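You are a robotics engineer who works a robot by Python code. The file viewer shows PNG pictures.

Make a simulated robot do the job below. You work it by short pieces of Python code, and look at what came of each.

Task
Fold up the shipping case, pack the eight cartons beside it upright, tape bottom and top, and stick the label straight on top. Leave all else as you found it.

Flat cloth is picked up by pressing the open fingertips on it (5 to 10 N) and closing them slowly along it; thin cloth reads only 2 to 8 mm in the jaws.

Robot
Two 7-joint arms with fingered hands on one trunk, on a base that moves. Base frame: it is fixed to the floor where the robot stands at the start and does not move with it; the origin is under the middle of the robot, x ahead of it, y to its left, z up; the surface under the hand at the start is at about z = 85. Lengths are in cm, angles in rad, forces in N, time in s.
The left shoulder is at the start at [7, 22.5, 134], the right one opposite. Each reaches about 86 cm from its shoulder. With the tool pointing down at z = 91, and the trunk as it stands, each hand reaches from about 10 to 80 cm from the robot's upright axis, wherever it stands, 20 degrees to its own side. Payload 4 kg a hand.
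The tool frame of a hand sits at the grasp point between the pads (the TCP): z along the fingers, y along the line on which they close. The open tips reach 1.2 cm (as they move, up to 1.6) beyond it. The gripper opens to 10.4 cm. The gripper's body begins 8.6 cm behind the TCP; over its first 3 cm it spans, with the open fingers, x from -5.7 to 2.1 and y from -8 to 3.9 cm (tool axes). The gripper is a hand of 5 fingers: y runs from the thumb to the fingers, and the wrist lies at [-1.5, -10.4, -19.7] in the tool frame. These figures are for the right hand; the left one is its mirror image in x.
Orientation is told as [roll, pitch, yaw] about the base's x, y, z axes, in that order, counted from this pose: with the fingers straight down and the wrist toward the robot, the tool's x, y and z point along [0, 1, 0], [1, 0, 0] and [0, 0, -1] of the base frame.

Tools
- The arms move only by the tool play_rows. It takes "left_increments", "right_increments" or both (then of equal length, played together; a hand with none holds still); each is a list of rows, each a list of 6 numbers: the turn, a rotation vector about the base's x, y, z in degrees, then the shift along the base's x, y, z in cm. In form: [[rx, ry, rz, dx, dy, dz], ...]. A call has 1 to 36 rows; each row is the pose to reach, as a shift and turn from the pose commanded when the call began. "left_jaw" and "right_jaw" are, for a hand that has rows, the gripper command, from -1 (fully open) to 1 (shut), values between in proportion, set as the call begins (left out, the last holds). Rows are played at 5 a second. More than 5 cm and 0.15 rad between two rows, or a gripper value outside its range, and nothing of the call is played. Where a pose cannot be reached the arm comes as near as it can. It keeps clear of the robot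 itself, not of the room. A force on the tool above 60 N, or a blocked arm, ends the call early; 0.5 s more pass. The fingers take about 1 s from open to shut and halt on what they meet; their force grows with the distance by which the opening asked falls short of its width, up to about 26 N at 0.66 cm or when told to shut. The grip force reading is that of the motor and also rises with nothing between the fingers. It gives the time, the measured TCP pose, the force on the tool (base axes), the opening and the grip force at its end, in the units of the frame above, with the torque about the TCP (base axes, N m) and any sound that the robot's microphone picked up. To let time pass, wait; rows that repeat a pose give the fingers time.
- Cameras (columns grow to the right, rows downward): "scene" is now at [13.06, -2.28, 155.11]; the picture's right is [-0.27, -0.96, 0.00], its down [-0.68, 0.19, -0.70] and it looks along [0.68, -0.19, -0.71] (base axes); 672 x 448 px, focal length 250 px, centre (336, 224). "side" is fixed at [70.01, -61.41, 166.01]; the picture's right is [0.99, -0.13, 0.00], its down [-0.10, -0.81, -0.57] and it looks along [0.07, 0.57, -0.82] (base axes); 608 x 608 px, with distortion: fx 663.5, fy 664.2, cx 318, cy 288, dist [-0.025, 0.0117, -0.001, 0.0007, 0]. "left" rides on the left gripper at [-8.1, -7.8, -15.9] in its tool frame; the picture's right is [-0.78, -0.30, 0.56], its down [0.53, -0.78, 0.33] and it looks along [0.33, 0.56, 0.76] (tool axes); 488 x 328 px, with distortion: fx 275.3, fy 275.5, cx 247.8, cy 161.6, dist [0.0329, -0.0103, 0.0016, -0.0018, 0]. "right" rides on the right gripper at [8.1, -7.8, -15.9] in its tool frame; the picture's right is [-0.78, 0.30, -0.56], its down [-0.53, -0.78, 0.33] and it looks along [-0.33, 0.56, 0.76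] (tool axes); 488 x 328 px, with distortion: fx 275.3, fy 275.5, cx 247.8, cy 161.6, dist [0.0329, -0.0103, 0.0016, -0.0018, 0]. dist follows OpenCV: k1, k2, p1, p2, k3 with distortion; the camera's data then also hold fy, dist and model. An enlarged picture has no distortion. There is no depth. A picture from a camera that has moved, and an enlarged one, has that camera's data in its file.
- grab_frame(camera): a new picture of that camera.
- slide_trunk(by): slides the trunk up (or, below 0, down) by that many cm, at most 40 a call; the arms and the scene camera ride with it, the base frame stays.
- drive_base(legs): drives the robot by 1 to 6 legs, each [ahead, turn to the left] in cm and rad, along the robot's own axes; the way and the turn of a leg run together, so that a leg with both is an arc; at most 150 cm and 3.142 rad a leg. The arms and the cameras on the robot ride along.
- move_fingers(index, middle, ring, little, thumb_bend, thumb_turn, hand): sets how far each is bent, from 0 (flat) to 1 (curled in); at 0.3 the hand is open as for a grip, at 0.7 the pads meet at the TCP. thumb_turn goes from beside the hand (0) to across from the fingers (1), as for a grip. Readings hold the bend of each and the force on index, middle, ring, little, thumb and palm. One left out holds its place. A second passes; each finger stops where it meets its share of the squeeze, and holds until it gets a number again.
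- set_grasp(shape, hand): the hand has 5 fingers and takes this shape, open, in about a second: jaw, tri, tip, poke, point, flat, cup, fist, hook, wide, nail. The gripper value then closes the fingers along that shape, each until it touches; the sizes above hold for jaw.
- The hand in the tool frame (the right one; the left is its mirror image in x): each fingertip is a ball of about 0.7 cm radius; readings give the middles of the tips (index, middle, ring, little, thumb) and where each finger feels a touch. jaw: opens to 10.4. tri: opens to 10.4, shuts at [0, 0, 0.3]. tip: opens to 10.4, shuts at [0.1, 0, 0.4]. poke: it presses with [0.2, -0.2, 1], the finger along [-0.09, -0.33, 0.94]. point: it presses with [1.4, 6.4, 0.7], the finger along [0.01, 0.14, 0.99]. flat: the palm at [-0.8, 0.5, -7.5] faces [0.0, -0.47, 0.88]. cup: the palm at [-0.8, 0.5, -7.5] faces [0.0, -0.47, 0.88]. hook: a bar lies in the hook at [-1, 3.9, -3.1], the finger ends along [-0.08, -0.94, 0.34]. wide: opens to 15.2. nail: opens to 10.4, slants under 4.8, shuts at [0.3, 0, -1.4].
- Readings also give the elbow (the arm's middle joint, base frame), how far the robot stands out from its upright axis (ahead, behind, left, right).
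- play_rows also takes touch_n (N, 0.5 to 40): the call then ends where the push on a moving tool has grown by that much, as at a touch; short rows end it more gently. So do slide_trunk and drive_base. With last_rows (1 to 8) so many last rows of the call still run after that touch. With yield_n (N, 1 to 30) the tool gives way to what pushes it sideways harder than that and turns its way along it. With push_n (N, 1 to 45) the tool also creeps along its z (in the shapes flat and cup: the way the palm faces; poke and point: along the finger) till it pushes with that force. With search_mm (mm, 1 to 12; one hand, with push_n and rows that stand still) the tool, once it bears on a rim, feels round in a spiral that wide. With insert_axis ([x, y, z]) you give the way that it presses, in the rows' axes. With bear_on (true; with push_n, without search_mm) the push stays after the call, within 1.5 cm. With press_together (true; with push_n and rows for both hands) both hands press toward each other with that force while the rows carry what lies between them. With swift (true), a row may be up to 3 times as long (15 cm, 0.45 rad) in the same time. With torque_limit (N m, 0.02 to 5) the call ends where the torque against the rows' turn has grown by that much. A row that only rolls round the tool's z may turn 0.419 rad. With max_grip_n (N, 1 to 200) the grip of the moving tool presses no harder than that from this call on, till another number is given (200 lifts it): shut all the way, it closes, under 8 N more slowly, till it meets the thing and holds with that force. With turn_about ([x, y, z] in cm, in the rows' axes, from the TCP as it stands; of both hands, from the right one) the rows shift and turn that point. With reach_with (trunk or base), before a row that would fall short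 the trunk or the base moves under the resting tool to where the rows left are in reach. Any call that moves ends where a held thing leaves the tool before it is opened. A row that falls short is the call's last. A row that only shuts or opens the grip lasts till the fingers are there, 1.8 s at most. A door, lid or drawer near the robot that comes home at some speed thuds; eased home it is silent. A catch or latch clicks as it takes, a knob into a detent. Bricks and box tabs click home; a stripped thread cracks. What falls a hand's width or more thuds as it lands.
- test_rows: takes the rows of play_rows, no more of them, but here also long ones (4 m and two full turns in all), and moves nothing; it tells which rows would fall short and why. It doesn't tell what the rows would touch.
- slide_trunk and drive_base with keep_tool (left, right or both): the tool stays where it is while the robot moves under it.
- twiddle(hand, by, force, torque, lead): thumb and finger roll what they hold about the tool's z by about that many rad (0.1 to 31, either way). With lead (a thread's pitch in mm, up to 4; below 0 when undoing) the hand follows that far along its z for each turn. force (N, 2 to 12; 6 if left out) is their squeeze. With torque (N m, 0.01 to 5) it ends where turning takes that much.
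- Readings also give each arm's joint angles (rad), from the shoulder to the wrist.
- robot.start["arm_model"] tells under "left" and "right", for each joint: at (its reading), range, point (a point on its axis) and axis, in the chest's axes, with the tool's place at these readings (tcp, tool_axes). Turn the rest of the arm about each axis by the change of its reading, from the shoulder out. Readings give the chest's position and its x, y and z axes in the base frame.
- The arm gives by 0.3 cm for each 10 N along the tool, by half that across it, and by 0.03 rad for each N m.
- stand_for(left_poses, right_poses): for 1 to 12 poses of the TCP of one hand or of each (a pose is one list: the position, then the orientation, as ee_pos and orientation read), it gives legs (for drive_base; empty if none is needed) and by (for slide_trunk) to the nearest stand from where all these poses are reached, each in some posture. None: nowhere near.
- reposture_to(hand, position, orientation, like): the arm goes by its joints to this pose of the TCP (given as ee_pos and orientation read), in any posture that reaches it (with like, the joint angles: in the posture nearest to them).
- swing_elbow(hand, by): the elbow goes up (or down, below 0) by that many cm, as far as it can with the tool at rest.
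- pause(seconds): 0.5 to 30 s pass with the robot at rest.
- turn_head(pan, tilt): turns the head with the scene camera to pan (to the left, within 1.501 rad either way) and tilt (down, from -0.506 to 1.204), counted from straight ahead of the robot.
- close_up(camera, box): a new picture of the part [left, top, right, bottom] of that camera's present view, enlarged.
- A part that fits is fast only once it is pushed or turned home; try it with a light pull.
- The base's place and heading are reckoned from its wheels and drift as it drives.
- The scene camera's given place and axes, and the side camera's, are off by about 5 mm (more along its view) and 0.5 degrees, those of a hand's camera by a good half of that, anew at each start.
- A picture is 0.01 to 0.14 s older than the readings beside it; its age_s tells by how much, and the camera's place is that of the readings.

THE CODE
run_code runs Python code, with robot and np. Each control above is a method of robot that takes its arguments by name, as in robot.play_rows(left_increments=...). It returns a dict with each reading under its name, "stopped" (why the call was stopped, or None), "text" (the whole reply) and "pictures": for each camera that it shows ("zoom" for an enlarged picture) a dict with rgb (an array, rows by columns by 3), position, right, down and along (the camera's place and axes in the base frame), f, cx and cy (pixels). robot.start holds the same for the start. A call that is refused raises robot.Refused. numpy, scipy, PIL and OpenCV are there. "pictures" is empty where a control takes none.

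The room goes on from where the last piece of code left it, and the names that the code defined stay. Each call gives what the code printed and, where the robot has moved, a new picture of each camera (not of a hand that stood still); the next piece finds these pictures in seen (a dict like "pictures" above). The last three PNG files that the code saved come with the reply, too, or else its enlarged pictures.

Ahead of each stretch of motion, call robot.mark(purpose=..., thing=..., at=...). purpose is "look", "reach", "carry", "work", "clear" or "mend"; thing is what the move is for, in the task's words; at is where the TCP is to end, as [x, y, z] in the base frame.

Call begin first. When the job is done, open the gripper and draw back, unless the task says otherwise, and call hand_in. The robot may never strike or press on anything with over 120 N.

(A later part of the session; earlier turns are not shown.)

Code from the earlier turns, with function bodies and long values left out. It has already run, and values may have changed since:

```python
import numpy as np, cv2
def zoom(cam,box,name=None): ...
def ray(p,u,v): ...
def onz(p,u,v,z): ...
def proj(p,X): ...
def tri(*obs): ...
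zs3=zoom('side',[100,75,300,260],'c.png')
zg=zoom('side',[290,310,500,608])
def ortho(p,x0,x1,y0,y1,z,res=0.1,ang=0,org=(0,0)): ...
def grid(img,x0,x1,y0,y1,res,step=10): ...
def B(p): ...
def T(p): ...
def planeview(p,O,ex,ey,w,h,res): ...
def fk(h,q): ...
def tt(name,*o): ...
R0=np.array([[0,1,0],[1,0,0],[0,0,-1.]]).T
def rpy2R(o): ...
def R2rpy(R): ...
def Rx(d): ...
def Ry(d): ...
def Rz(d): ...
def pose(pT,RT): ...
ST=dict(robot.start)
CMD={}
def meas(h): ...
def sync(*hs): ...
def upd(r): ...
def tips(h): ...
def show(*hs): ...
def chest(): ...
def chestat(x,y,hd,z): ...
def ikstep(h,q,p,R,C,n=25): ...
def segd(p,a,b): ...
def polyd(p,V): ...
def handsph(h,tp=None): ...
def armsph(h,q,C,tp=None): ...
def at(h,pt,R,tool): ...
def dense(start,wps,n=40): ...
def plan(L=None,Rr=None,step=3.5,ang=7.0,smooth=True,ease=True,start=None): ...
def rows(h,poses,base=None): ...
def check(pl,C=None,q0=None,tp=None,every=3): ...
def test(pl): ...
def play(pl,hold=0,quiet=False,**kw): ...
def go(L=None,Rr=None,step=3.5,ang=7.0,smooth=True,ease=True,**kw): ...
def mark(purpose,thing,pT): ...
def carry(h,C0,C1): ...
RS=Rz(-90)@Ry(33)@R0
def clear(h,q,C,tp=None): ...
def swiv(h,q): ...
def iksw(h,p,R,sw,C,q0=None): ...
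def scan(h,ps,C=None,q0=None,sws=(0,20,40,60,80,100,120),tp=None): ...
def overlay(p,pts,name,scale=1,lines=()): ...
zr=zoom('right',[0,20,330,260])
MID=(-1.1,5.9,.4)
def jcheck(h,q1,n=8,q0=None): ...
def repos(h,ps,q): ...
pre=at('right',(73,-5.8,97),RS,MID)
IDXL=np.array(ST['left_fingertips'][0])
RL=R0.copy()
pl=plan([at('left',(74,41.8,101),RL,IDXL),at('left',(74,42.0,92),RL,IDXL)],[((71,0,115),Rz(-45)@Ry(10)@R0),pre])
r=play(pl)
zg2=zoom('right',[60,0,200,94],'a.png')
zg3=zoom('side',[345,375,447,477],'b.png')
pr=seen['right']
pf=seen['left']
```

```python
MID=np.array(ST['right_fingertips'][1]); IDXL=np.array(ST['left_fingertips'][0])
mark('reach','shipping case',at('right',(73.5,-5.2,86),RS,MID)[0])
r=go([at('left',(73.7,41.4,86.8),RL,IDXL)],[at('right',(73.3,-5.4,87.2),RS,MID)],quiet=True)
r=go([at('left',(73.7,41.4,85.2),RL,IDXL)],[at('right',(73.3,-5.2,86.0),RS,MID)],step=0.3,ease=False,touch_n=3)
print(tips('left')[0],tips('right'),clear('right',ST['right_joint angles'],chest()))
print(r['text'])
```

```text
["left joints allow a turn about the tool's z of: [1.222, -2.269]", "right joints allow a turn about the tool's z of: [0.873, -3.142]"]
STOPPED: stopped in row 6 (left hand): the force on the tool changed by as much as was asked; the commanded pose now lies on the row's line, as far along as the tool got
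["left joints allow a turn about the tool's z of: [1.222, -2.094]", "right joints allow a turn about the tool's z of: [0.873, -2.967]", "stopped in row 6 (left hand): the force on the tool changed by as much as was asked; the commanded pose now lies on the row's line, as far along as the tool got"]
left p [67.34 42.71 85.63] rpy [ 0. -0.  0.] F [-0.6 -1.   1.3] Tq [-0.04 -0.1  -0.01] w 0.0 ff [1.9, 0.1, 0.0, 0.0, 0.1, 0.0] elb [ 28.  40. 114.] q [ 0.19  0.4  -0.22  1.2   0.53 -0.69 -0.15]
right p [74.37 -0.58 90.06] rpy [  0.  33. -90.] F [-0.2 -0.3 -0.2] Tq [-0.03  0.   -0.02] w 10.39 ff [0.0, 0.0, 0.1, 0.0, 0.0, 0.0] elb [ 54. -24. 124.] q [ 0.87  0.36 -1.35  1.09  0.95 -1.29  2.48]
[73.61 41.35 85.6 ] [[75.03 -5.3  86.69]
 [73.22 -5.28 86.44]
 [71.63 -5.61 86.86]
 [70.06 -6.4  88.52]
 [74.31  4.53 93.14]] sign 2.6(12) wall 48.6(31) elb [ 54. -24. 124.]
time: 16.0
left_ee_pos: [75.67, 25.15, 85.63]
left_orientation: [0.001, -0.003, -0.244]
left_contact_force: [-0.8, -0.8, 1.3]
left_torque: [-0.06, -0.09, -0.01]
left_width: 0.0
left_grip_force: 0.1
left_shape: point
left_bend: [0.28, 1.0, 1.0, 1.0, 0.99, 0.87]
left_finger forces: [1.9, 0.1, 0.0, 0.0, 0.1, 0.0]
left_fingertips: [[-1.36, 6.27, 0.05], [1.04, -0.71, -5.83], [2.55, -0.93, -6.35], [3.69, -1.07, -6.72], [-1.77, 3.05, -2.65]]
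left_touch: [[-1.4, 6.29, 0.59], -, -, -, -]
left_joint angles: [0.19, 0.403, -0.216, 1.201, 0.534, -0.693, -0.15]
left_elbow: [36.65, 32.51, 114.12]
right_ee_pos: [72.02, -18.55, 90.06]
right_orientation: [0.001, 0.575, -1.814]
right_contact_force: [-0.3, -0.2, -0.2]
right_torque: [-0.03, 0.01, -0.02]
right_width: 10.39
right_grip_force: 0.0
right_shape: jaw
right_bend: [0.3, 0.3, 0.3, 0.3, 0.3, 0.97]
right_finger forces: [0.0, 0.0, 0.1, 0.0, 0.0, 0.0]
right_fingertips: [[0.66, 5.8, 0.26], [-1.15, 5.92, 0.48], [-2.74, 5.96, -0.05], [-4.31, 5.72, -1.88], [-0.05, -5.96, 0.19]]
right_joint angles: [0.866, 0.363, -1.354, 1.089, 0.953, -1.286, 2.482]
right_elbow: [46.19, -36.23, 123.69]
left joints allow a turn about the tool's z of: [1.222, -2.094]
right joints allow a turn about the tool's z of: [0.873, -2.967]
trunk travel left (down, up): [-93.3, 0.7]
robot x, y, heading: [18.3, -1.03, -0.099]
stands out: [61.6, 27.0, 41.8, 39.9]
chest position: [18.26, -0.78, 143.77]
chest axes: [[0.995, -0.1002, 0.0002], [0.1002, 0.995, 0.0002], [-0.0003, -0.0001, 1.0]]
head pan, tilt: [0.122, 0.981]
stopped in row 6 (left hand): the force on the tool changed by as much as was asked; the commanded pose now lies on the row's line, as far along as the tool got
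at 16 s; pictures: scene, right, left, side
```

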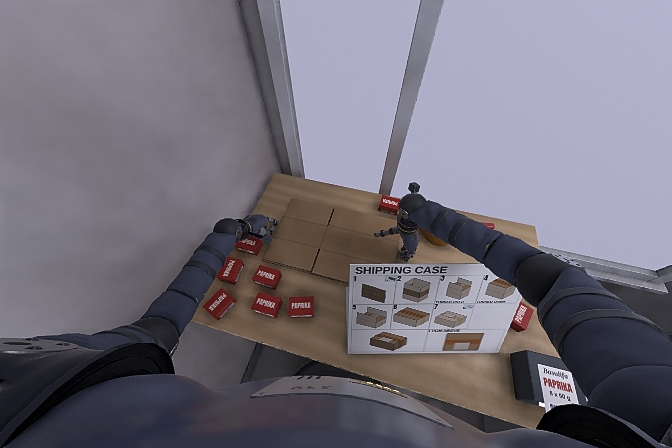

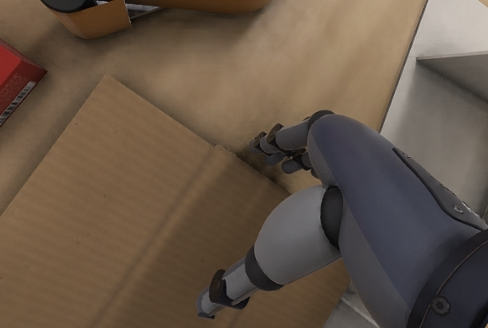

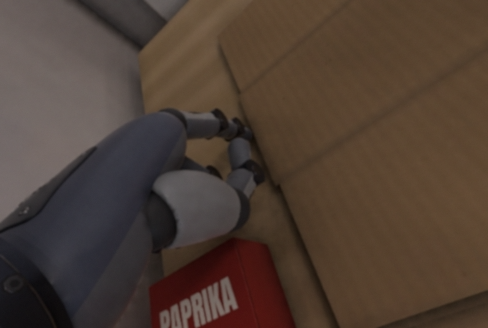

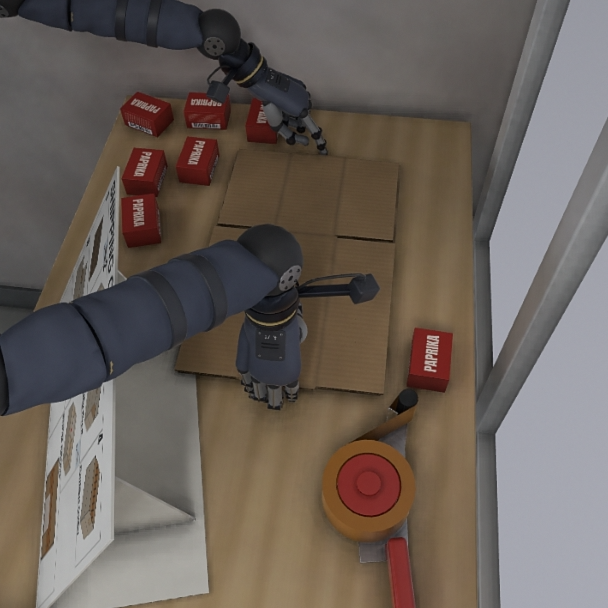

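```python
IDXL=np.array(ST['left_fingertips'][0])
def st2():
    print('L tip',tips('left')[0],'R tips',tips('right')[:3].round(2).tolist()); print(ST.get('left_touch'),ST.get('right_touch'))
mark('work','shipping case',at('right',(73.3,-2.5,85.8),RS,MID)[0])
r=go([at('left',(73.6,40.9,85.7),RL,IDXL),at('left',(73.6,40.5,85.7),RL,IDXL)],[at('right',(73.3,-4.6,85.75),RS,MID),at('right',(73.3,-2.8,85.75),RS,MID)],step=0.3,ease=False,touch_n=5)
st2()
```

```text
STOPPED: stopped in row 10 (right hand): the force on the tool changed by as much as was asked; the commanded pose now lies on the row's line, as far along as the tool got
["left joints allow a turn about the tool's z of: [1.222, -2.094]", "right joints allow a turn about the tool's z of: [0.698, -2.967]", "stopped in row 10 (right hand): the force on the tool changed by as much as was asked; the commanded pose now lies on the row's line, as far along as the tool got"]
left p [67.56 42.19 85.66] rpy [ 0. -0.  1.] F [-1.1  3.1  1.3] Tq [-0.05 -0.04  0.22] w 9.59 ff [3.7, 0.0, 0.0, 0.0, 0.0, 0.1] elb [ 27.  40. 114.] q [ 0.18  0.39 -0.21  1.22  0.49 -0.7  -0.11]
right p [74.66  0.7  89.38] rpy [ -0.  32. -90.] F [-0.3 -3.4  0.9] Tq [-0.08  0.01  0.01] w 10.35 ff [2.5, 1.5, 0.1, 0.0, 0.0, 0.0] elb [ 54. -23. 123.] q [ 0.87  0.31 -1.35  1.02  0.94 -1.28  2.48]
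L tip [73.76 40.97 85.65] R tips [[75.3, -4.07, 86.07], [73.49, -4.05, 85.82], [71.79, -4.41, 86.2]]
[[-1.76, 6.21, 0.09], None, None, None, None] [[0.68, 5.23, 0.66], [-1.08, 5.37, 0.69], None, None, None]
at 18 s; pictures: scene, right, left, side
```

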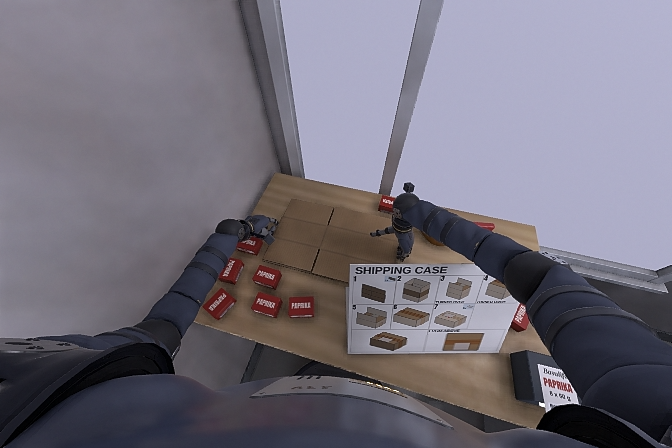

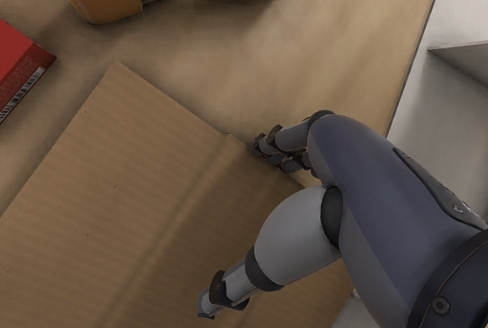

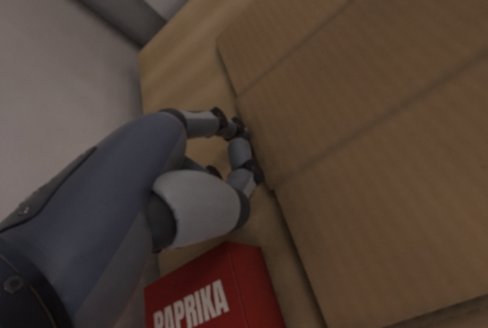

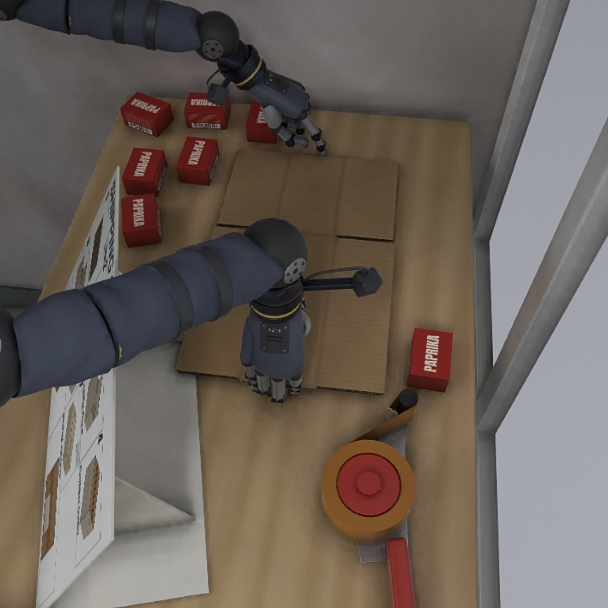

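```python
def arcpt(th,yh,r,x=73.4):
    t=np.radians(th); return np.array([x,yh-r*np.cos(t)-0.6,85.1+r*np.sin(t)])
W=[at('right',arcpt(th,14.3,r),RS,MID) for th,r in ((6,17.55),(12,17.45),(18,17.3),(24,17.2),(30,17.0))]
mark('work','shipping case',W[-1][0])
r=go(None,W,step=1.0,touch_n=18); show('left'); st2()
```

```text
["right joints allow a turn about the tool's z of: [1.222, -3.84]"]
right p [74.51  3.27 97.33] rpy [ -0.  32. -90.] F [  0.8 -11.9   3.3] Tq [-0.61  0.04  0.05] w 10.32 ff [4.8, 7.7, 0.1, 0.0, 0.0, 0.1] elb [ 55. -23. 126.] q [ 0.94  0.34 -1.3   1.23  0.96 -1.48  2.58]
left p [67.33 42.6  85.7 ] rpy [0. 0. 2.] F [ 0.5 11.1  0. ] Tq [ 0.   -0.02  0.74] w 9.59 ff [12.0, 0.0, 0.0, 0.0, 0.0, 0.0] elb [ 27.  40. 114.] q [ 0.18  0.39 -0.2   1.22  0.5  -0.7  -0.11]
L tip [73.67 41.54 85.67] R tips [[75.17, -1.48, 94.0], [73.39, -1.56, 93.81], [71.66, -1.83, 94.13]]
[[-1.8, 6.44, 0.0], None, None, None, None] [[0.59, 5.43, 0.63], [-1.15, 5.77, 0.77], None, None, None]
at 22 s; pictures: scene, right, left, side
```

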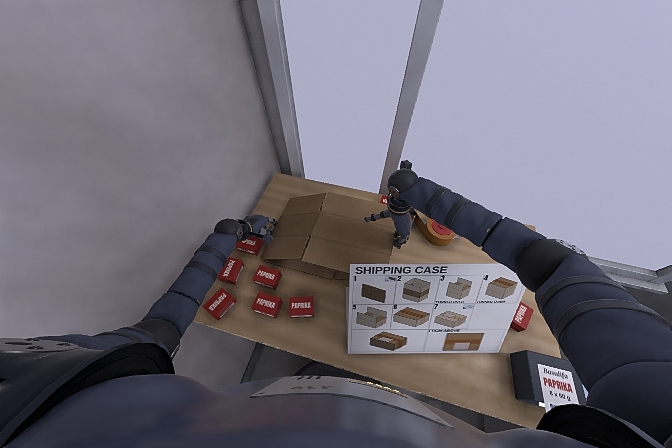

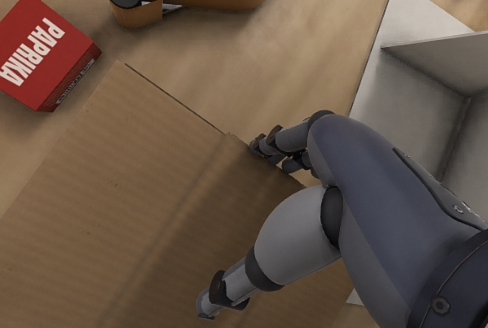

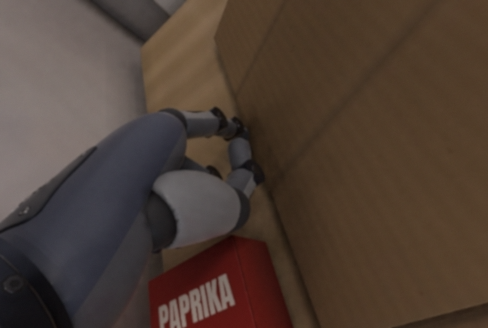

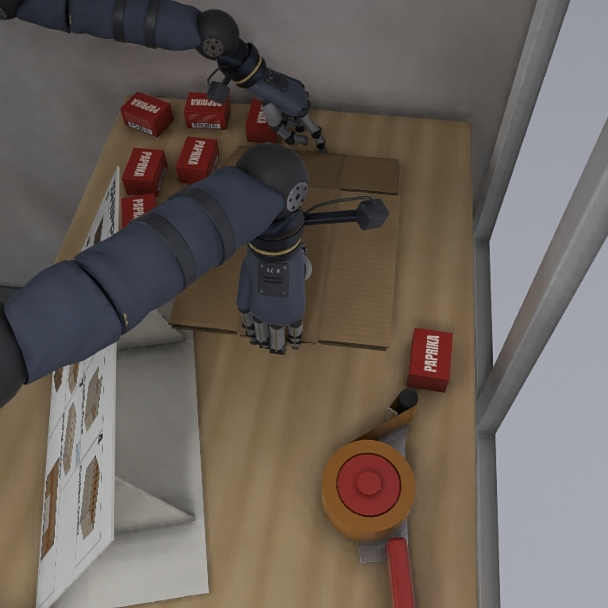

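```python
za=zoom('scene',[245,175,425,295],'a.png'); zb=zoom('side',[150,120,420,390],'b.png')
```

```text
at 22 s; pictures: a.png, b.png
```

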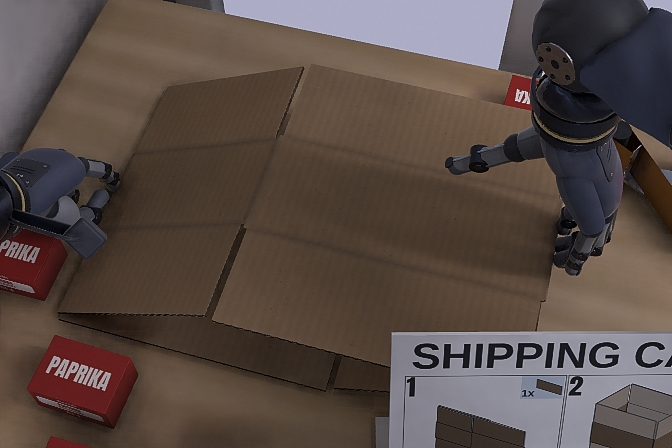

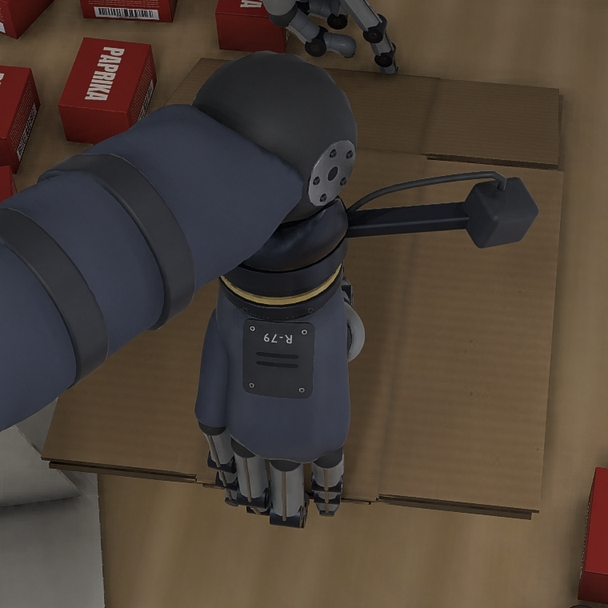

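```python
tt('far top crease',(za,311,64),(zb,562,170)); tt('far left',(za,169,86),(zb,558,89))
print(T(onz(za,60,320,85.2)),T(onz(za,328,390,85.2)),T(onz(za,334,390,85.2)))
print(T(onz(zb,540,512,94.2)),T(onz(zb,43,459,94.2)))
IDXL=np.array(ST['left_fingertips'][0])
# left contact slides from 41 to 37 while the hand yaws outward
WL=[];WR=[]
for th,r,yl,yaw,lean in ((40,16.8,40.4,-3,1),(50,16.6,39.6,-7,3),(60,16.5,38.8,-12,5),(70,16.4,38.0,-17,7),(80,16.4,37.2,-21,8),(90,16.4,36.5,-24,9)):
    Rl=Rz(yaw)@Rx(-lean)@R0
    WL.append(at('left',(73.7,yl,85.75+0.002*(th-30)),Rl,IDXL)); WR.append(at('right',arcpt(th,yl-0.7-26.0,r),RS,MID))
    hs,hr=handsph('left'); P=hs@Rl.T+WL[-1][0]
    t=np.radians(th); n=np.array([0,np.sin(t),np.cos(t)]); d=(P-np.array([0,yl-0.6,85.5]))@n-hr
    print(th,'hand to wall',d.round(1),'camx',P[0].round(1),'thumb',P[-1].round(1))
pl=plan(WL,WR,step=1.6); _=check(pl); test(pl)
```

```text
far top crease [86.88 24.51 94.8 ] [0.07, 0.07]
far left [86.67 40.35 86.73] [0.09, 0.09]
[59.19 40.74 85.2 ] [59.16 15.2  85.2 ] [59.29 14.69 85.2 ]
[86.86 -0.74 94.2 ] [58.72 -0.58 94.2 ]
40 hand to wall [ 6.5 11.7 11.4  8.8  7.2  9.4  6.   8.5  5.2 -0.2  6.1  7.4  8.4  1.7] camx [ 59.3  34.6 101.8] thumb [70.4 40.1 88.4]
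50 hand to wall [ 5.2 10.8 11.   8.6  6.9  9.4  5.6  8.5  5.3 -0.1  6.2  7.7  8.7  1.6] camx [ 59.   35.3 102. ] thumb [70.4 39.6 88.5]
60 hand to wall [ 4.2 10.1 10.7  8.5  6.6  9.4  5.2  8.4  5.6 -0.1  6.4  7.9  9.   1.6] camx [ 58.8  36.4 102.3] thumb [70.4 39.2 88.5]
70 hand to wall [ 3.3  9.3 10.3  8.2  6.2  9.1  4.7  8.   5.8 -0.1  6.4  8.   9.2  1.6] camx [ 58.8  37.5 102.5] thumb [70.5 38.8 88.5]
80 hand to wall [ 1.7  7.8  9.1  7.3  5.3  8.4  3.8  7.3  5.6 -0.1  6.1  7.7  8.9  1.4] camx [ 58.9  38.  102.6] thumb [70.6 38.2 88.6]
90 hand to wall [-0.2  5.8  7.4  6.   4.1  7.3  2.7  6.2  5.1 -0.1  5.6  7.1  8.3  1.1] camx [ 59.1  38.3 102.7] thumb [70.7 37.7 88.6]
l 0 [68. 42. 86.] err 0.0 0.0 sign 24.9(18) wall 6.0(25) elb [ 27.  40. 114.] [ 0.2  0.4 -0.2  1.2  0.5 -0.7 -0.1]
l 3 [68. 42. 86.] err 0.0 0.0 sign 25.9(18) wall 4.6(17) elb [ 28.  42. 115.] [ 0.2  0.5 -0.3  1.2  0.8 -0.7 -0.4]
l 6 [68. 41. 86.] err 0.0 0.0 sign 27.7(18) wall 2.3(17) elb [ 31.  43. 116.] [ 0.3  0.5 -0.3  1.   1.1 -0.8 -0.7]
l 9 [68. 40. 86.] err 0.0 0.0 sign 28.4(18) wall 1.6(17) elb [ 33.  43. 117.] [ 0.4  0.5 -0.3  0.9  1.2 -0.8 -0.9]
r 0 [75.  4. 98.] err 0.0 0.0 sign 7.4(11) wall 44.1(31) elb [ 55. -23. 126.] [ 0.9  0.3 -1.3  1.2  1.  -1.5  2.6]
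r 3 [ 75.   7. 102.] err 0.0 0.0 sign 9.6(10) wall 41.6(31) elb [ 56. -21. 127.] [ 1.   0.3 -1.3  1.3  1.  -1.6  2.6]
r 6 [ 75.  10. 104.] err 0.0 0.0 sign 11.1(9) wall 37.9(31) elb [ 57. -18. 128.] [ 1.   0.2 -1.3  1.2  1.  -1.6  2.7]
r 9 [ 75.  14. 105.] err 0.0 0.0 sign 11.7(7) wall 34.2(31) elb [ 57. -15. 129.] [ 1.1  0.1 -1.3  1.1  1.  -1.6  2.7]
TEST: every row is in reach
at 22 s; pictures: scene, side
```

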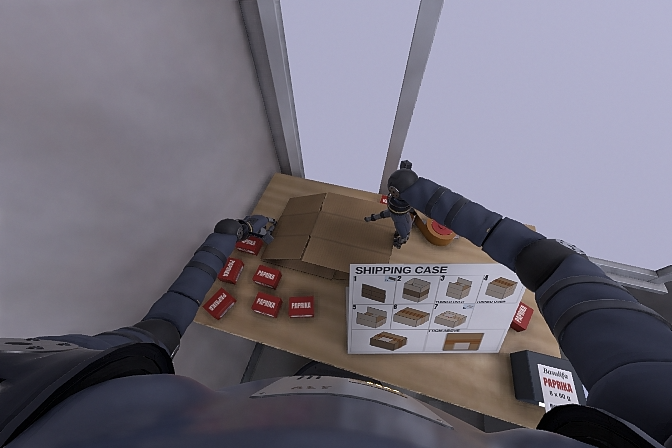

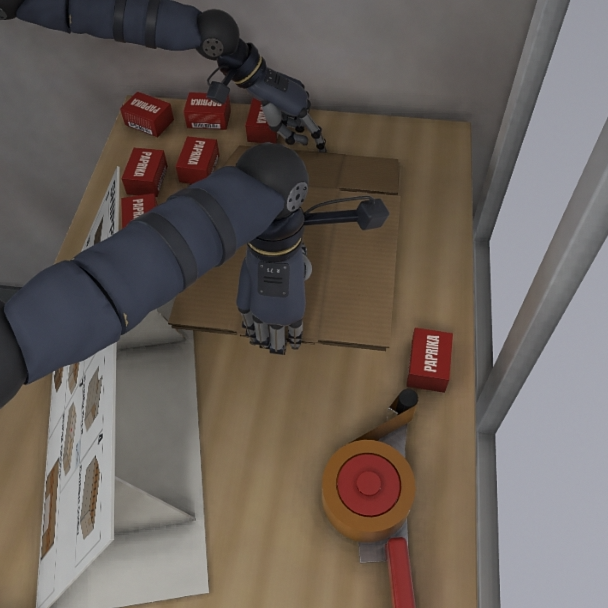

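```python
def stage(th,r,yl,yaw,lean,zl=None):
    Rl=Rz(yaw)@Rx(-lean)@R0
    return at('left',(73.7,yl,zl or 85.8),Rl,IDXL), at('right',arcpt(th,yl-0.7-26.0,r),RS,MID)
def tau():
    a=tips('left')[0]; b=tips('right')[1]; d=np.linalg.norm((a-b)[1:])-1.3
    c=(d*d-17.75**2-26**2)/(2*17.75*26); th=np.arccos(np.clip(c,-1,1))
    u=(a-b)/np.linalg.norm(a-b); F=(T(ST['left_contact_force'])-T(ST['right_contact_force']))@u/2
    print('theta %.0f F %.1f tau %.2f'%(np.degrees(th),F,F*.1775*.26*np.sin(th)/(d/100)))
tau()
S_=[stage(*a) for a in ((40,17.0,40.1,-3,1),(50,17.0,39.0,-7,3),(60,17.0,38.0,-12,5))]
mark('work','shipping case',S_[-1][1][0])
r=go([s[0] for s in S_],[s[1] for s in S_],step=1.4,hold=2); st2(); tau()
if r['stopped'] is None and ST['left_finger forces'][0]>2 and sum(ST['right_finger forces'][:4])>2:
    S_=[stage(*a) for a in ((70,17.0,37.0,-17,7),(80,17.0,36.0,-21,8),(88,17.0,35.2,-24,10))]
    r=go([s[0] for s in S_],[s[1] for s in S_],step=1.4,hold=2); st2(); tau()
```

```text
theta 27 F 11.6 tau 0.57
["left joints allow a turn about the tool's z of: [0.873, -2.269]", "right joints allow a turn about the tool's z of: [0.873, -6.283]"]
left p [67.68 40.4  85.57] rpy [ -5.   0. -13.] F [-0.4  0.9  0.4] Tq [-0.05 -0.    0.05] w 0.0 ff [0.6, 0.1, 0.1, 0.0, 0.1, 0.0] elb [ 29.  42. 115.] q [ 0.26  0.46 -0.31  1.11  0.93 -0.73 -0.51]
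right p [ 74.27   7.15 103.42] rpy [  0.  34. -90.] F [-0.1 -1.8  0.4] Tq [0.   0.03 0.  ] w 10.33 ff [1.3, 0.0, 0.0, 0.0, 0.1, 0.0] elb [ 57. -22. 127.] q [ 1.02  0.3  -1.27  1.31  1.01 -1.59  2.65]
L tip [73.73 36.93 85.79] R tips [[74.9, 2.14, 99.87], [73.21, 2.62, 99.95], [71.43, 2.12, 100.08]]
[[-2.61, 7.16, 0.29], None, None, None, None] [[0.74, 4.35, -1.79], None, None, None, None]
theta 72 F 1.2 tau 0.15
at 25 s; pictures: scene, right, left, side
```

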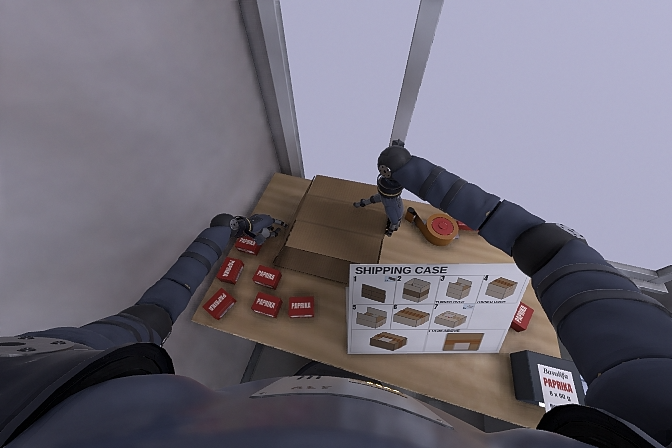

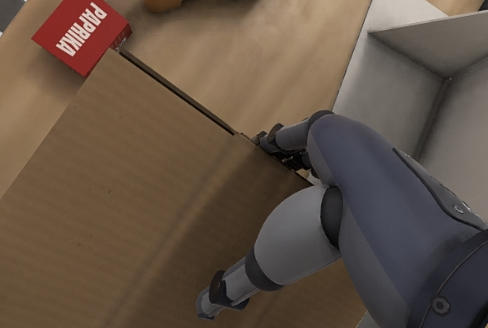

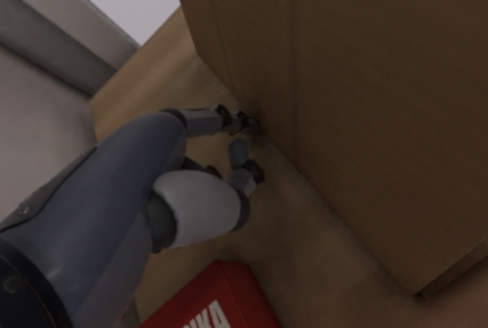

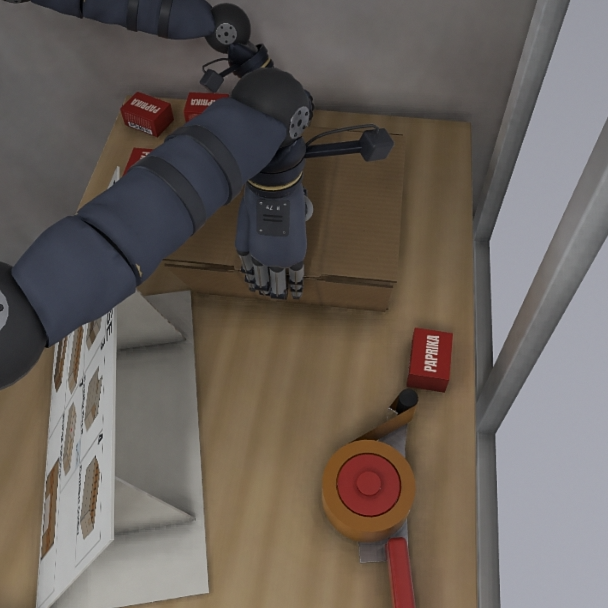

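```python
za=zoom('scene',[245,165,425,295],'a.png'); zb=zoom('side',[150,90,420,360],'b.png'); print(ST['left_fingertips'],ST['left_bend'])
```

```text
[[-2.04, 6.68, -0.05], [1.04, -0.71, -5.83], [2.55, -0.93, -6.35], [3.69, -1.07, -6.72], [-1.77, 3.05, -2.65]] [0.25, 1.0, 1.0, 1.0, 0.99, 0.87]
at 26 s; pictures: a.png, b.png
```

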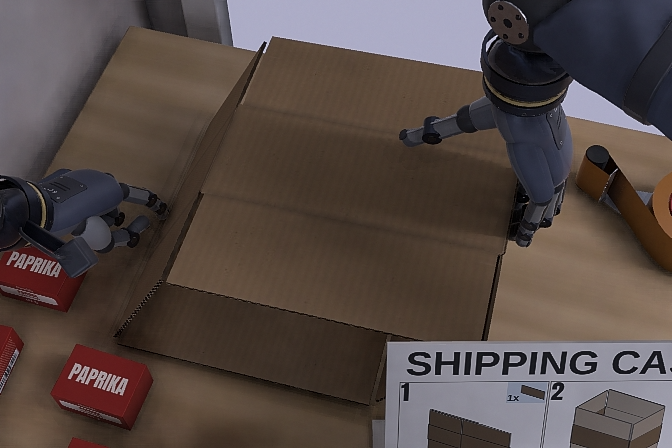

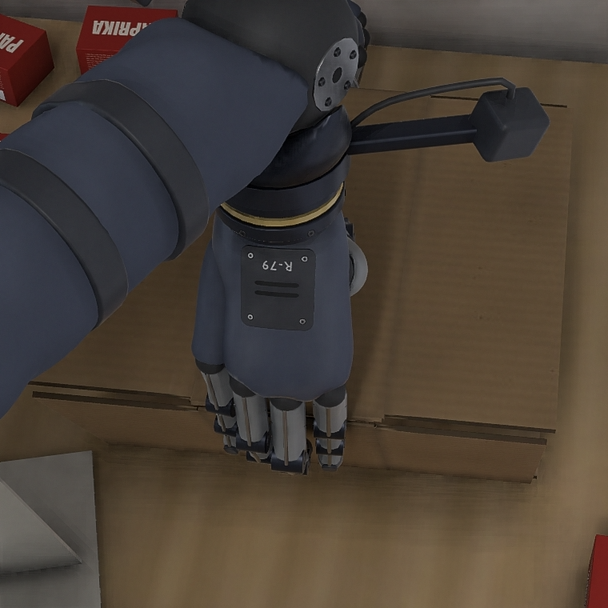

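```python
tt('far top left',(za,272,37),(zb,572,110))
print('bottom near left',T(onz(za,116,341,85.2)),'bottom near right',T(onz(za,367,404,85.2)),'far right bottom',T(onz(zb,537,481,85.2)))
for z in (101.5,102,102.5): print(z,T(onz(za,166,281,z)),T(onz(zb,555,431,z)),T(onz(zb,26,382,z)),T(onz(seen['right'],116,51,z)))
```

```text
far top left [ 86.6   28.38 102.23] [0.12, 0.12]
bottom near left [59.   36.91 85.2 ] bottom near right [59.22 11.45 85.2 ] far right bottom [86.77 11.85 85.2 ]
101.5 [ 58.95  28.72 101.5 ] [ 86.74   4.16 101.5 ] [ 57.97   4.09 101.5 ] [ 86.67   3.02 101.5 ]
102 [ 58.71  28.53 102.  ] [ 86.71   3.8  102.  ] [ 58.17   3.72 102.  ] [ 86.56   3.06 102.  ]
102.5 [ 58.48  28.35 102.5 ] [ 86.68   3.44 102.5 ] [ 58.36   3.36 102.5 ] [ 86.46   3.11 102.5 ]
at 26 s; pictures: none, as the robot has not moved
```

```python
IDXL=np.array([-1.6,6.6,-0.05]); print(at('left',(0,0,0),CMD['left'][1],-IDXL)[0]+CMD['left'][0])
def stage(th,r,yl,yaw,lean,pitch=0,zl=85.85):
    Rl=Rz(yaw)@Rx(-lean)@Ry(-pitch)@R0; t=np.radians(th); yh=yl-0.7-25.7
    tip=np.array([73.3,yh-r*np.cos(t)-0.7*np.sin(t),85.1+r*np.sin(t)-0.7*np.cos(t)])
    return at('left',(73.7,yl,zl),Rl,IDXL), at('right',tip,RS,MID)
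S_=[stage(*a) for a in ((70,16.6,36.8,-17,7,1),(80,16.3,36.0,-21,9,2),(90,16.0,35.2,-24,11,3))]
mark('work','shipping case',S_[-1][1][0])
r=go([s[0] for s in S_],[s[1] for s in S_],step=1.3,hold=3); st2(); tau(); print(clear('left',ST['left_joint angles'],chest()))
```

```text
[73.91 37.59 85.9 ]
["left joints allow a turn about the tool's z of: [0.349, -2.443]", "right joints allow a turn about the tool's z of: [0.873, -6.283]"]
left p [68.25 39.02 85.24] rpy [-11.  -3. -24.] F [-1.   1.2 -0.8] Tq [-0.    0.05  0.07] w 0.0 ff [1.3, 0.0, 0.0, 0.0, 0.1, 0.1] elb [ 33.  42. 117.] q [ 0.37  0.43 -0.3   0.88  1.28 -0.84 -0.98]
right p [ 74.24  13.09 104.58] rpy [  0.  34. -90.] F [-0.  -2.3  1. ] Tq [-0.05  0.03  0.04] w 10.32 ff [0.7, 0.4, 0.1, 0.0, 0.0, 0.0] elb [ 57. -16. 128.] q [ 1.07  0.14 -1.29  1.17  1.01 -1.6   2.68]
L tip [73.51 35.14 85.95] R tips [[74.83, 8.44, 101.11], [73.18, 8.34, 100.92], [71.41, 8.05, 101.25]]
[[-1.98, 6.82, 0.36], None, None, None, None] [[0.62, 5.34, 0.59], [-1.07, 5.43, 0.77], None, None, None]
theta 98 F 1.9 tau 0.30
sign 28.4(18) wall 1.5(17) elb [ 32.  42. 116.]
at 28 s; pictures: scene, right, left, side
```

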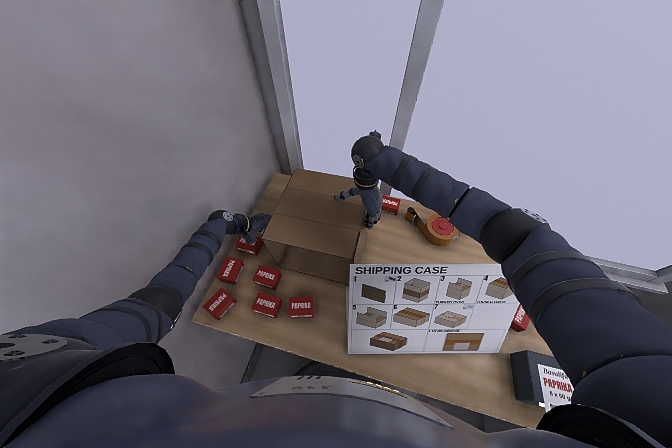

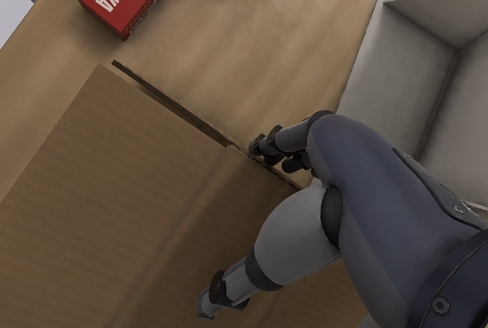

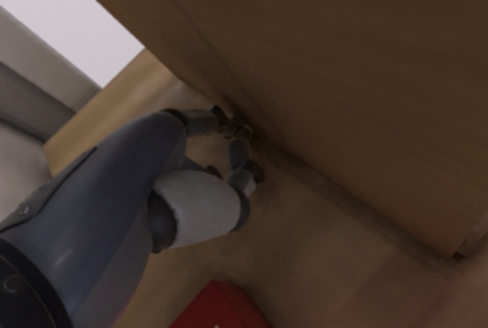

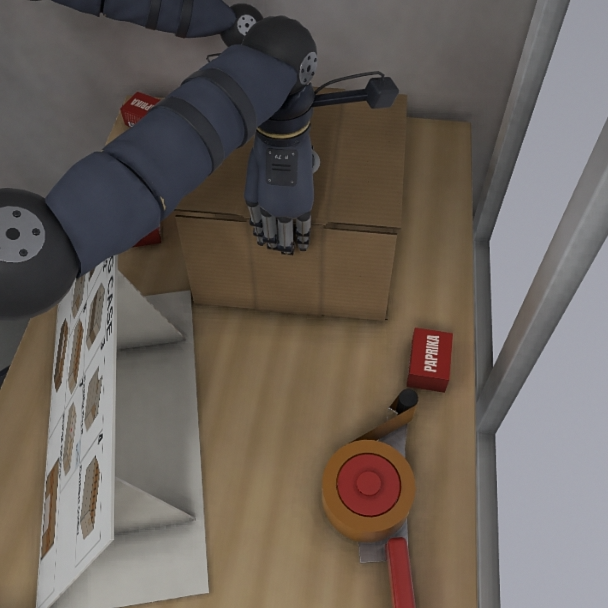

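```python
AR=((96,16.0,34.2,-24,14,5),(103,16.0,33.2,-24,17,7),(110,16.0,32.2,-24,21,8))
S_=[stage(*a,zl=86.0) for a in AR]
for a,s in zip(AR,S_):
    hs,hr=handsph('left'); P=hs@s[0][1].T+s[0][0]
    t=np.radians(a[0]); n=np.array([0,np.sin(t),np.cos(t)]); d=(P-np.array([0,a[2]-0.6,85.9]))@n-hr
    print(a[0],'hand to wall',d.round(1),'cam',P[0].round(1)); print(P[[8,10,11,12]])
pl=plan([s[0] for s in S_],[s[1] for s in S_],step=1.3); _=check(pl); test(pl)
```

```text
96 hand to wall [0.2 6.2 7.8 6.4 4.5 7.7 3.2 6.7 5.4 0.1 6.  7.5 8.7 1.5] cam [ 58.2  38.  101.7]
[[63.79 41.35 91.49]
 [68.13 40.84 90.33]
 [68.54 42.4  90.45]
 [68.86 43.55 90.52]]
103 hand to wall [-0.9  5.1  6.8  5.6  3.9  7.1  2.7  6.2  4.9  0.   5.6  7.1  8.3  1.3] cam [ 58.   37.9 101.3]
[[63.67 40.58 90.95]
 [68.03 40.04 89.86]
 [68.42 41.6  89.89]
 [68.74 42.77 89.89]]
110 hand to wall [-1.9  4.   5.9  4.9  3.3  6.5  2.2  5.7  4.5 -0.   5.2  6.7  7.9  1.1] cam [ 58.2  37.8 101.1]
[[63.69 39.86 90.55]
 [68.04 39.26 89.45]
 [68.42 40.83 89.36]
 [68.73 41.99 89.27]]
l 0 [68. 39. 85.] err 0.0 0.0 sign 28.3(18) wall 1.6(17) elb [ 32.  42. 116.] [ 0.4  0.4 -0.3  0.9  1.3 -0.8 -1. ]
l 3 [68. 36. 85.] err 0.0 0.0 sign 28.2(18) wall 1.8(17) elb [ 34.  40. 116.] [ 0.4  0.4 -0.2  0.7  1.4 -0.9 -1.1]
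r 0 [ 74.  13. 105.] err 0.0 0.0 sign 11.7(7) wall 35.0(31) elb [ 57. -16. 129.] [ 1.1  0.1 -1.3  1.2  1.  -1.6  2.7]
r 3 [ 74.  15. 104.] err 0.0 0.0 sign 11.7(7) wall 32.8(31) elb [ 57. -13. 129.] [ 1.1  0.1 -1.3  1.1  1.  -1.6  2.7]
TEST: every row is in reach
at 28 s; pictures: scene, side
```

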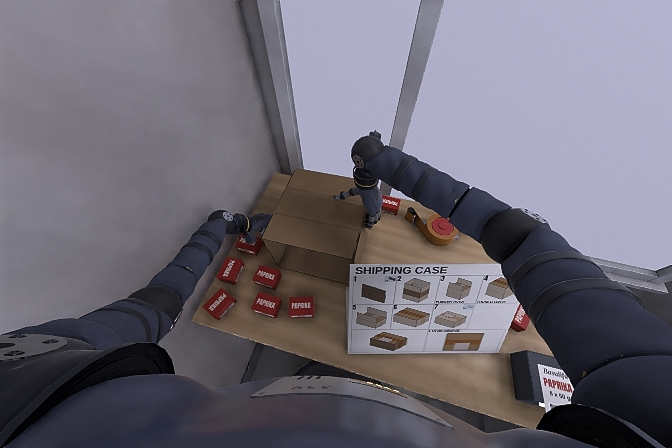

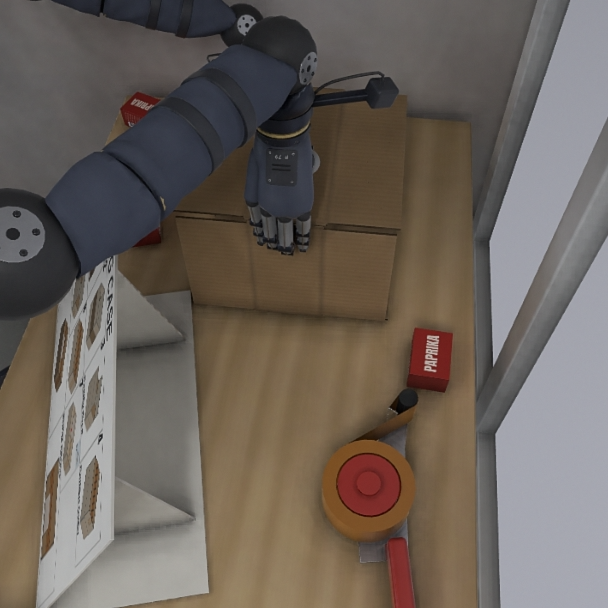

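```python
CT={1:[(114,73),(215,111),(174,172),(62,124)],2:[(271,77),(391,82),(382,142),(256,135)],3:[(464,95),(552,101),(540,184),(443,178)],4:[(266,211),(356,216),(330,307),(231,302)],5:[(104,244),(196,252),(165,347),(67,339)],6:[(66,396),(166,383),(178,488),(71,502)]}
CART={}
def rect(P):
    P=np.array(P); c=P.mean(0); a=(P[1]-P[0]+P[2]-P[3])/2; b=(P[3]-P[0]+P[2]-P[1])/2
    if np.linalg.norm(a)<np.linalg.norm(b): a,b=b,a
    ang=np.degrees(np.arctan2(a[1],a[0]))%180; angb=(np.degrees(np.arctan2(b[1],b[0]))+90)%180
    return c,ang,np.linalg.norm(a),np.linalg.norm(b),angb
for k,v in CT.items():
    CART[k]=rect([T(onz(zs3,*uv,89.6)) for uv in v]); print(k,CART[k])
CART[7]=rect([T(onz(zg,*uv,89.6)) for uv in [(343,37),(419,47),(413,141),(333,134)]]); print(CART[7])
print('height: bottom corners',T(onz(zs3,447,227,85)),T(onz(zs3,535,233,85)),[T(onz(zs3,443,178,z)) for z in (89,89.5,90)])
def boxd(P,c,R,hs):
    q=np.abs((P-c)@R)-hs; return np.linalg.norm(np.maximum(q,0),axis=1)+np.minimum(q.max(1),0)
def cartd(h,ps,skip=(),tp=None):
    hs,hr=handsph(h,tp); P=hs@ps[1].T+ps[0]
    return {k:round(float((boxd(P,np.r_[v[0][:2],87.3],Rz(v[1]),np.array([3.6,2.7,2.3]))-hr).min()),1) for k,v in CART.items() if k not in skip}
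AR=((96,16.0,34.2,-24,13,9),(103,16.0,33.2,-24,16,13),(110,16.0,32.2,-24,20,15))
S_=[stage(*a,zl=86.0) for a in AR]
for a,s in zip(AR,S_):
    hs,hr=handsph('left'); P=hs@s[0][1].T+s[0][0]
    t=np.radians(a[0]); n=np.array([0,np.sin(t),np.cos(t)]); d=(P-np.array([0,a[2]-0.6,85.9]))@n-hr
    print(a[0],'hand to wall',d.round(1),'cam',P[0].round(1),cartd('left',s[0]))
pl=plan([s[0] for s in S_],[s[1] for s in S_],step=1.3,ang=4); _=check(pl)
```

```text
1 (array([42.3 , 45.16, 89.6 ]), np.float64(157.5666877803746), np.float64(7.639058197872003), np.float64(5.228981470932808), np.float64(164.69407487606662))
2 (array([52.6 , 47.32, 89.6 ]), np.float64(2.5142641320238854), np.float64(7.1697618878681455), np.float64(5.167402591295239), np.float64(4.51427941091211))
3 (array([63.05, 45.93, 89.6 ]), np.float64(91.75771313911194), np.float64(7.103848045406691), np.float64(5.316303779401627), np.float64(91.17206263106077))
4 (array([53.65, 35.07, 89.6 ]), np.float64(89.24722150877326), np.float64(7.084225108426153), np.float64(5.175244051381422), np.float64(92.41816180719358))
5 (array([45.62, 31.33, 89.6 ]), np.float64(90.76102268956664), np.float64(7.158938987292133), np.float64(5.199162237116662), np.float64(90.07053218647246))
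6 (array([47.74, 21.13, 89.6 ]), np.float64(108.86998107897968), np.float64(7.216478181577946), np.float64(5.16058257933452), np.float64(106.76505580956285))
(array([92.6 ,  1.64, 89.6 ]), np.float64(86.98409336141799), np.float64(7.167792288903056), np.float64(5.035001056873211), np.float64(89.45723733615404))
height: bottom corners [60.06 43.31 85.  ] [65.22 43.41 85.  ] [array([60.25, 42.97, 89.  ]), array([60.39, 42.42, 89.5 ]), array([60.54, 41.86, 90.  ])]
96 hand to wall [0.2 6.2 7.9 6.4 4.6 7.8 3.2 6.7 5.4 0.1 6.  7.5 8.7 1.5] cam [ 57.1  38.  100.5] {1: 13.8, 2: 6.2, 3: -0.1, 4: 5.8, 5: 11.8, 6: 15.8, 7: 32.7}
103 hand to wall [-0.7  5.3  7.1  5.8  4.1  7.3  2.8  6.3  5.   0.   5.7  7.2  8.4  1.3] cam [56.5 37.7 99.5] {1: 12.5, 2: 5.0, 3: 0.3, 4: 5.2, 5: 10.6, 6: 14.8, 7: 31.8}
110 hand to wall [-1.5  4.5  6.3  5.2  3.6  6.8  2.4  5.9  4.6 -0.   5.4  6.9  8.   1.1] cam [56.4 37.6 99.1] {1: 12.0, 2: 4.1, 3: -0.0, 4: 4.9, 5: 10.2, 6: 14.4, 7: 30.9}
l 0 [68. 39. 85.] err 0.0 0.0 sign 28.3(18) wall 1.6(17) elb [ 32.  42. 116.] [ 0.4  0.4 -0.3  0.9  1.3 -0.8 -1. ]
l 3 [68. 36. 84.] err 0.0 0.0 sign 28.1(18) wall 1.9(17) elb [ 32.  39. 115.] [ 0.3  0.3 -0.1  0.8  1.5 -0.8 -1.3]
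l 4 [68. 36. 84.] err 0.0 0.0 sign 28.0(18) wall 2.0(17) elb [ 32.  39. 115.] [ 0.3  0.3 -0.1  0.7  1.6 -0.9 -1.3]
r 0 [ 74.  13. 105.] err 0.0 0.0 sign 11.7(7) wall 35.2(31) elb [ 57. -16. 129.] [ 1.1  0.1 -1.3  1.2  1.  -1.6  2.7]
r 3 [ 74.  15. 104.] err 0.0 0.0 sign 11.7(7) wall 33.2(31) elb [ 57. -14. 129.] [ 1.1  0.1 -1.3  1.1  1.  -1.6  2.7]
r 4 [ 74.  15. 104.] err 0.0 0.0 sign 11.7(7) wall 32.8(31) elb [ 57. -13. 129.] [ 1.1  0.1 -1.3  1.1  1.  -1.6  2.7]
at 28 s; pictures: none, as the robot has not moved
```

```python
for k,v in CT.items(): CART[k]=rect([T(onz(zs3,*uv,89.0)) for uv in v])
CART[7]=rect([T(onz(zg,*uv,89.0)) for uv in [(343,37),(419,47),(413,141),(333,134)]])
def cartd(h,ps,skip=(),tp=None):
    hs,hr=handsph(h,tp); P=hs@ps[1].T+ps[0]
    return {k:round(float((boxd(P,np.r_[v[0][:2],87],Rz(v[1]),np.array([3.6,2.65,2.0]))-hr).min()),1) for k,v in CART.items() if k not in skip}
AR=((96,16.0,34.2,-24,13,8),(103,16.0,33.2,-24,16,12),(110,16.0,32.2,-24,20,14))
S_=[stage(*a,zl=86.0) for a in AR]
mark('work','shipping case',S_[-1][1][0])
r=go([s[0] for s in S_],[s[1] for s in S_],step=1.3,ang=4,hold=3); st2(); tau()
za=zoom('scene',[245,150,425,295],'a.png')
```

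```text
["left joints allow a turn about the tool's z of: [0.175, -0.349]", "right joints allow a turn about the tool's z of: [1.047, -4.014]"]
left p [68.06 35.65 83.7 ] rpy [-21. -13. -20.] F [ 0.2  1.6 -0.8] Tq [0.01 0.08 0.04] w 0.0 ff [1.5, 0.1, 0.1, 0.1, 0.0, 0.0] elb [ 33.  39. 115.] q [ 0.36  0.34 -0.14  0.71  1.54 -0.87 -1.28]
right p [ 74.3   15.54 103.98] rpy [  0.  34. -90.] F [ 0.9 -0.5 -0.2] Tq [-0.04  0.02  0.01] w 10.33 ff [0.2, 0.7, 0.0, 0.0, 0.0, 0.0] elb [ 57. -13. 128.] q [ 1.07  0.06 -1.29  1.08  0.99 -1.58  2.67]
L tip [73.31 32.3  85.6 ] R tips [[74.89, 10.88, 100.51], [73.24, 10.79, 100.32], [71.47, 10.49, 100.65]]
[[-2.17, 6.45, -1.66], None, None, None, None] [None, [-1.13, 5.65, 1.03], None, None, None]
theta 114 F 1.0 tau 0.18
at 30 s; pictures: scene, right, left, side, a.png
```

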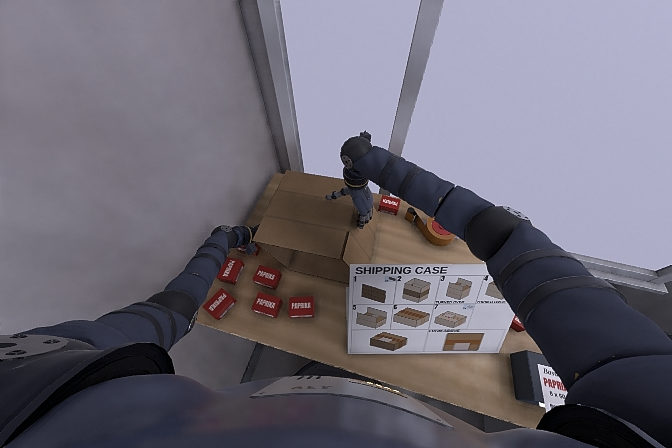

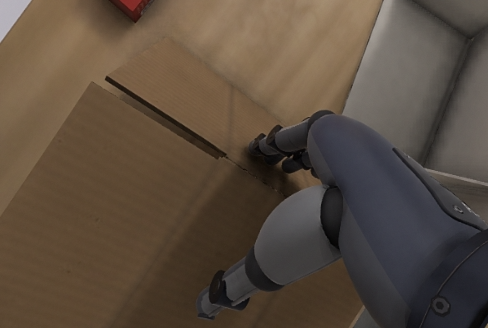

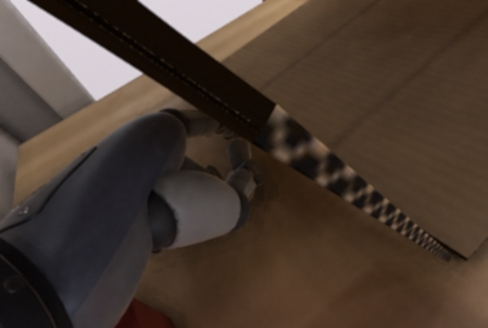

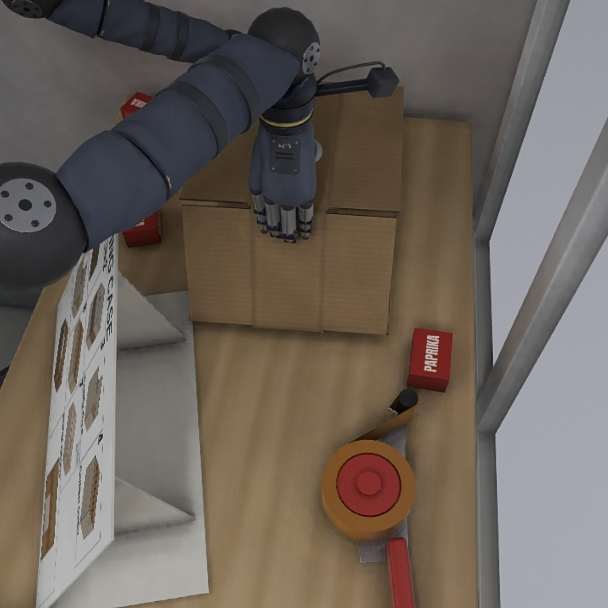

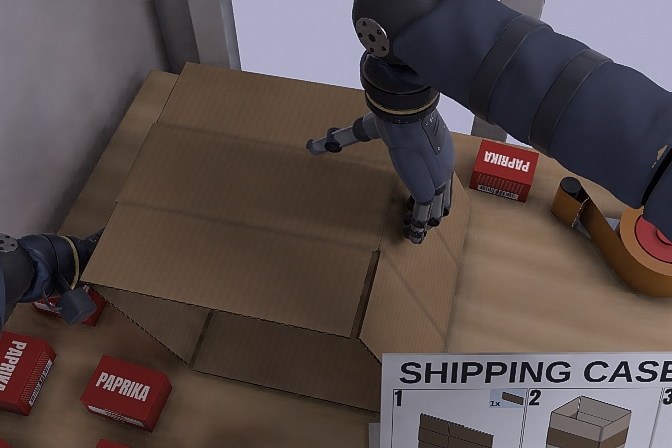

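```python
W=[stage(th,r_,32.2,0,0)[1] for th,r_ in ((100,16.0),(90,16.2),(80,16.6))]
mark('clear','shipping case',W[-1][0])
r=go(None,W,step=1.6,hold=2); show('left'); st2()
za=zoom('scene',[245,150,425,295],'a.png'); zb=zoom('side',[150,70,440,360],'b.png')
```

```text
["right joints allow a turn about the tool's z of: [0.873, -6.283]"]
right p [ 74.33   7.24 104.93] rpy [  0.  34. -90.] F [0.4 0.5 0. ] Tq [-0.04  0.01 -0.01] w 10.1 ff [0.0, 0.5, 0.0, 0.0, 0.0, 0.1] elb [ 57. -22. 128.] q [ 1.04  0.31 -1.26  1.34  1.03 -1.62  2.66]
left p [68.09 35.61 83.74] rpy [-21. -13. -20.] F [ 0.3 -0.4  0.9] Tq [ 0.    0.03 -0.02] w 9.59 ff [0.1, 0.1, 0.0, 0.0, 0.0, 0.0] elb [ 33.  39. 115.] q [ 0.36  0.34 -0.14  0.72  1.54 -0.87 -1.28]
L tip [73.23 32.34 85.58] R tips [[74.99, 2.51, 101.41], [73.27, 2.5, 101.25], [71.5, 2.2, 101.59]]
[[-2.17, 6.45, -1.66], None, None, None, None] [None, [-1.17, 5.22, 0.72], None, None, None]
at 32 s; pictures: scene, right, left, side, a.png, b.png
```

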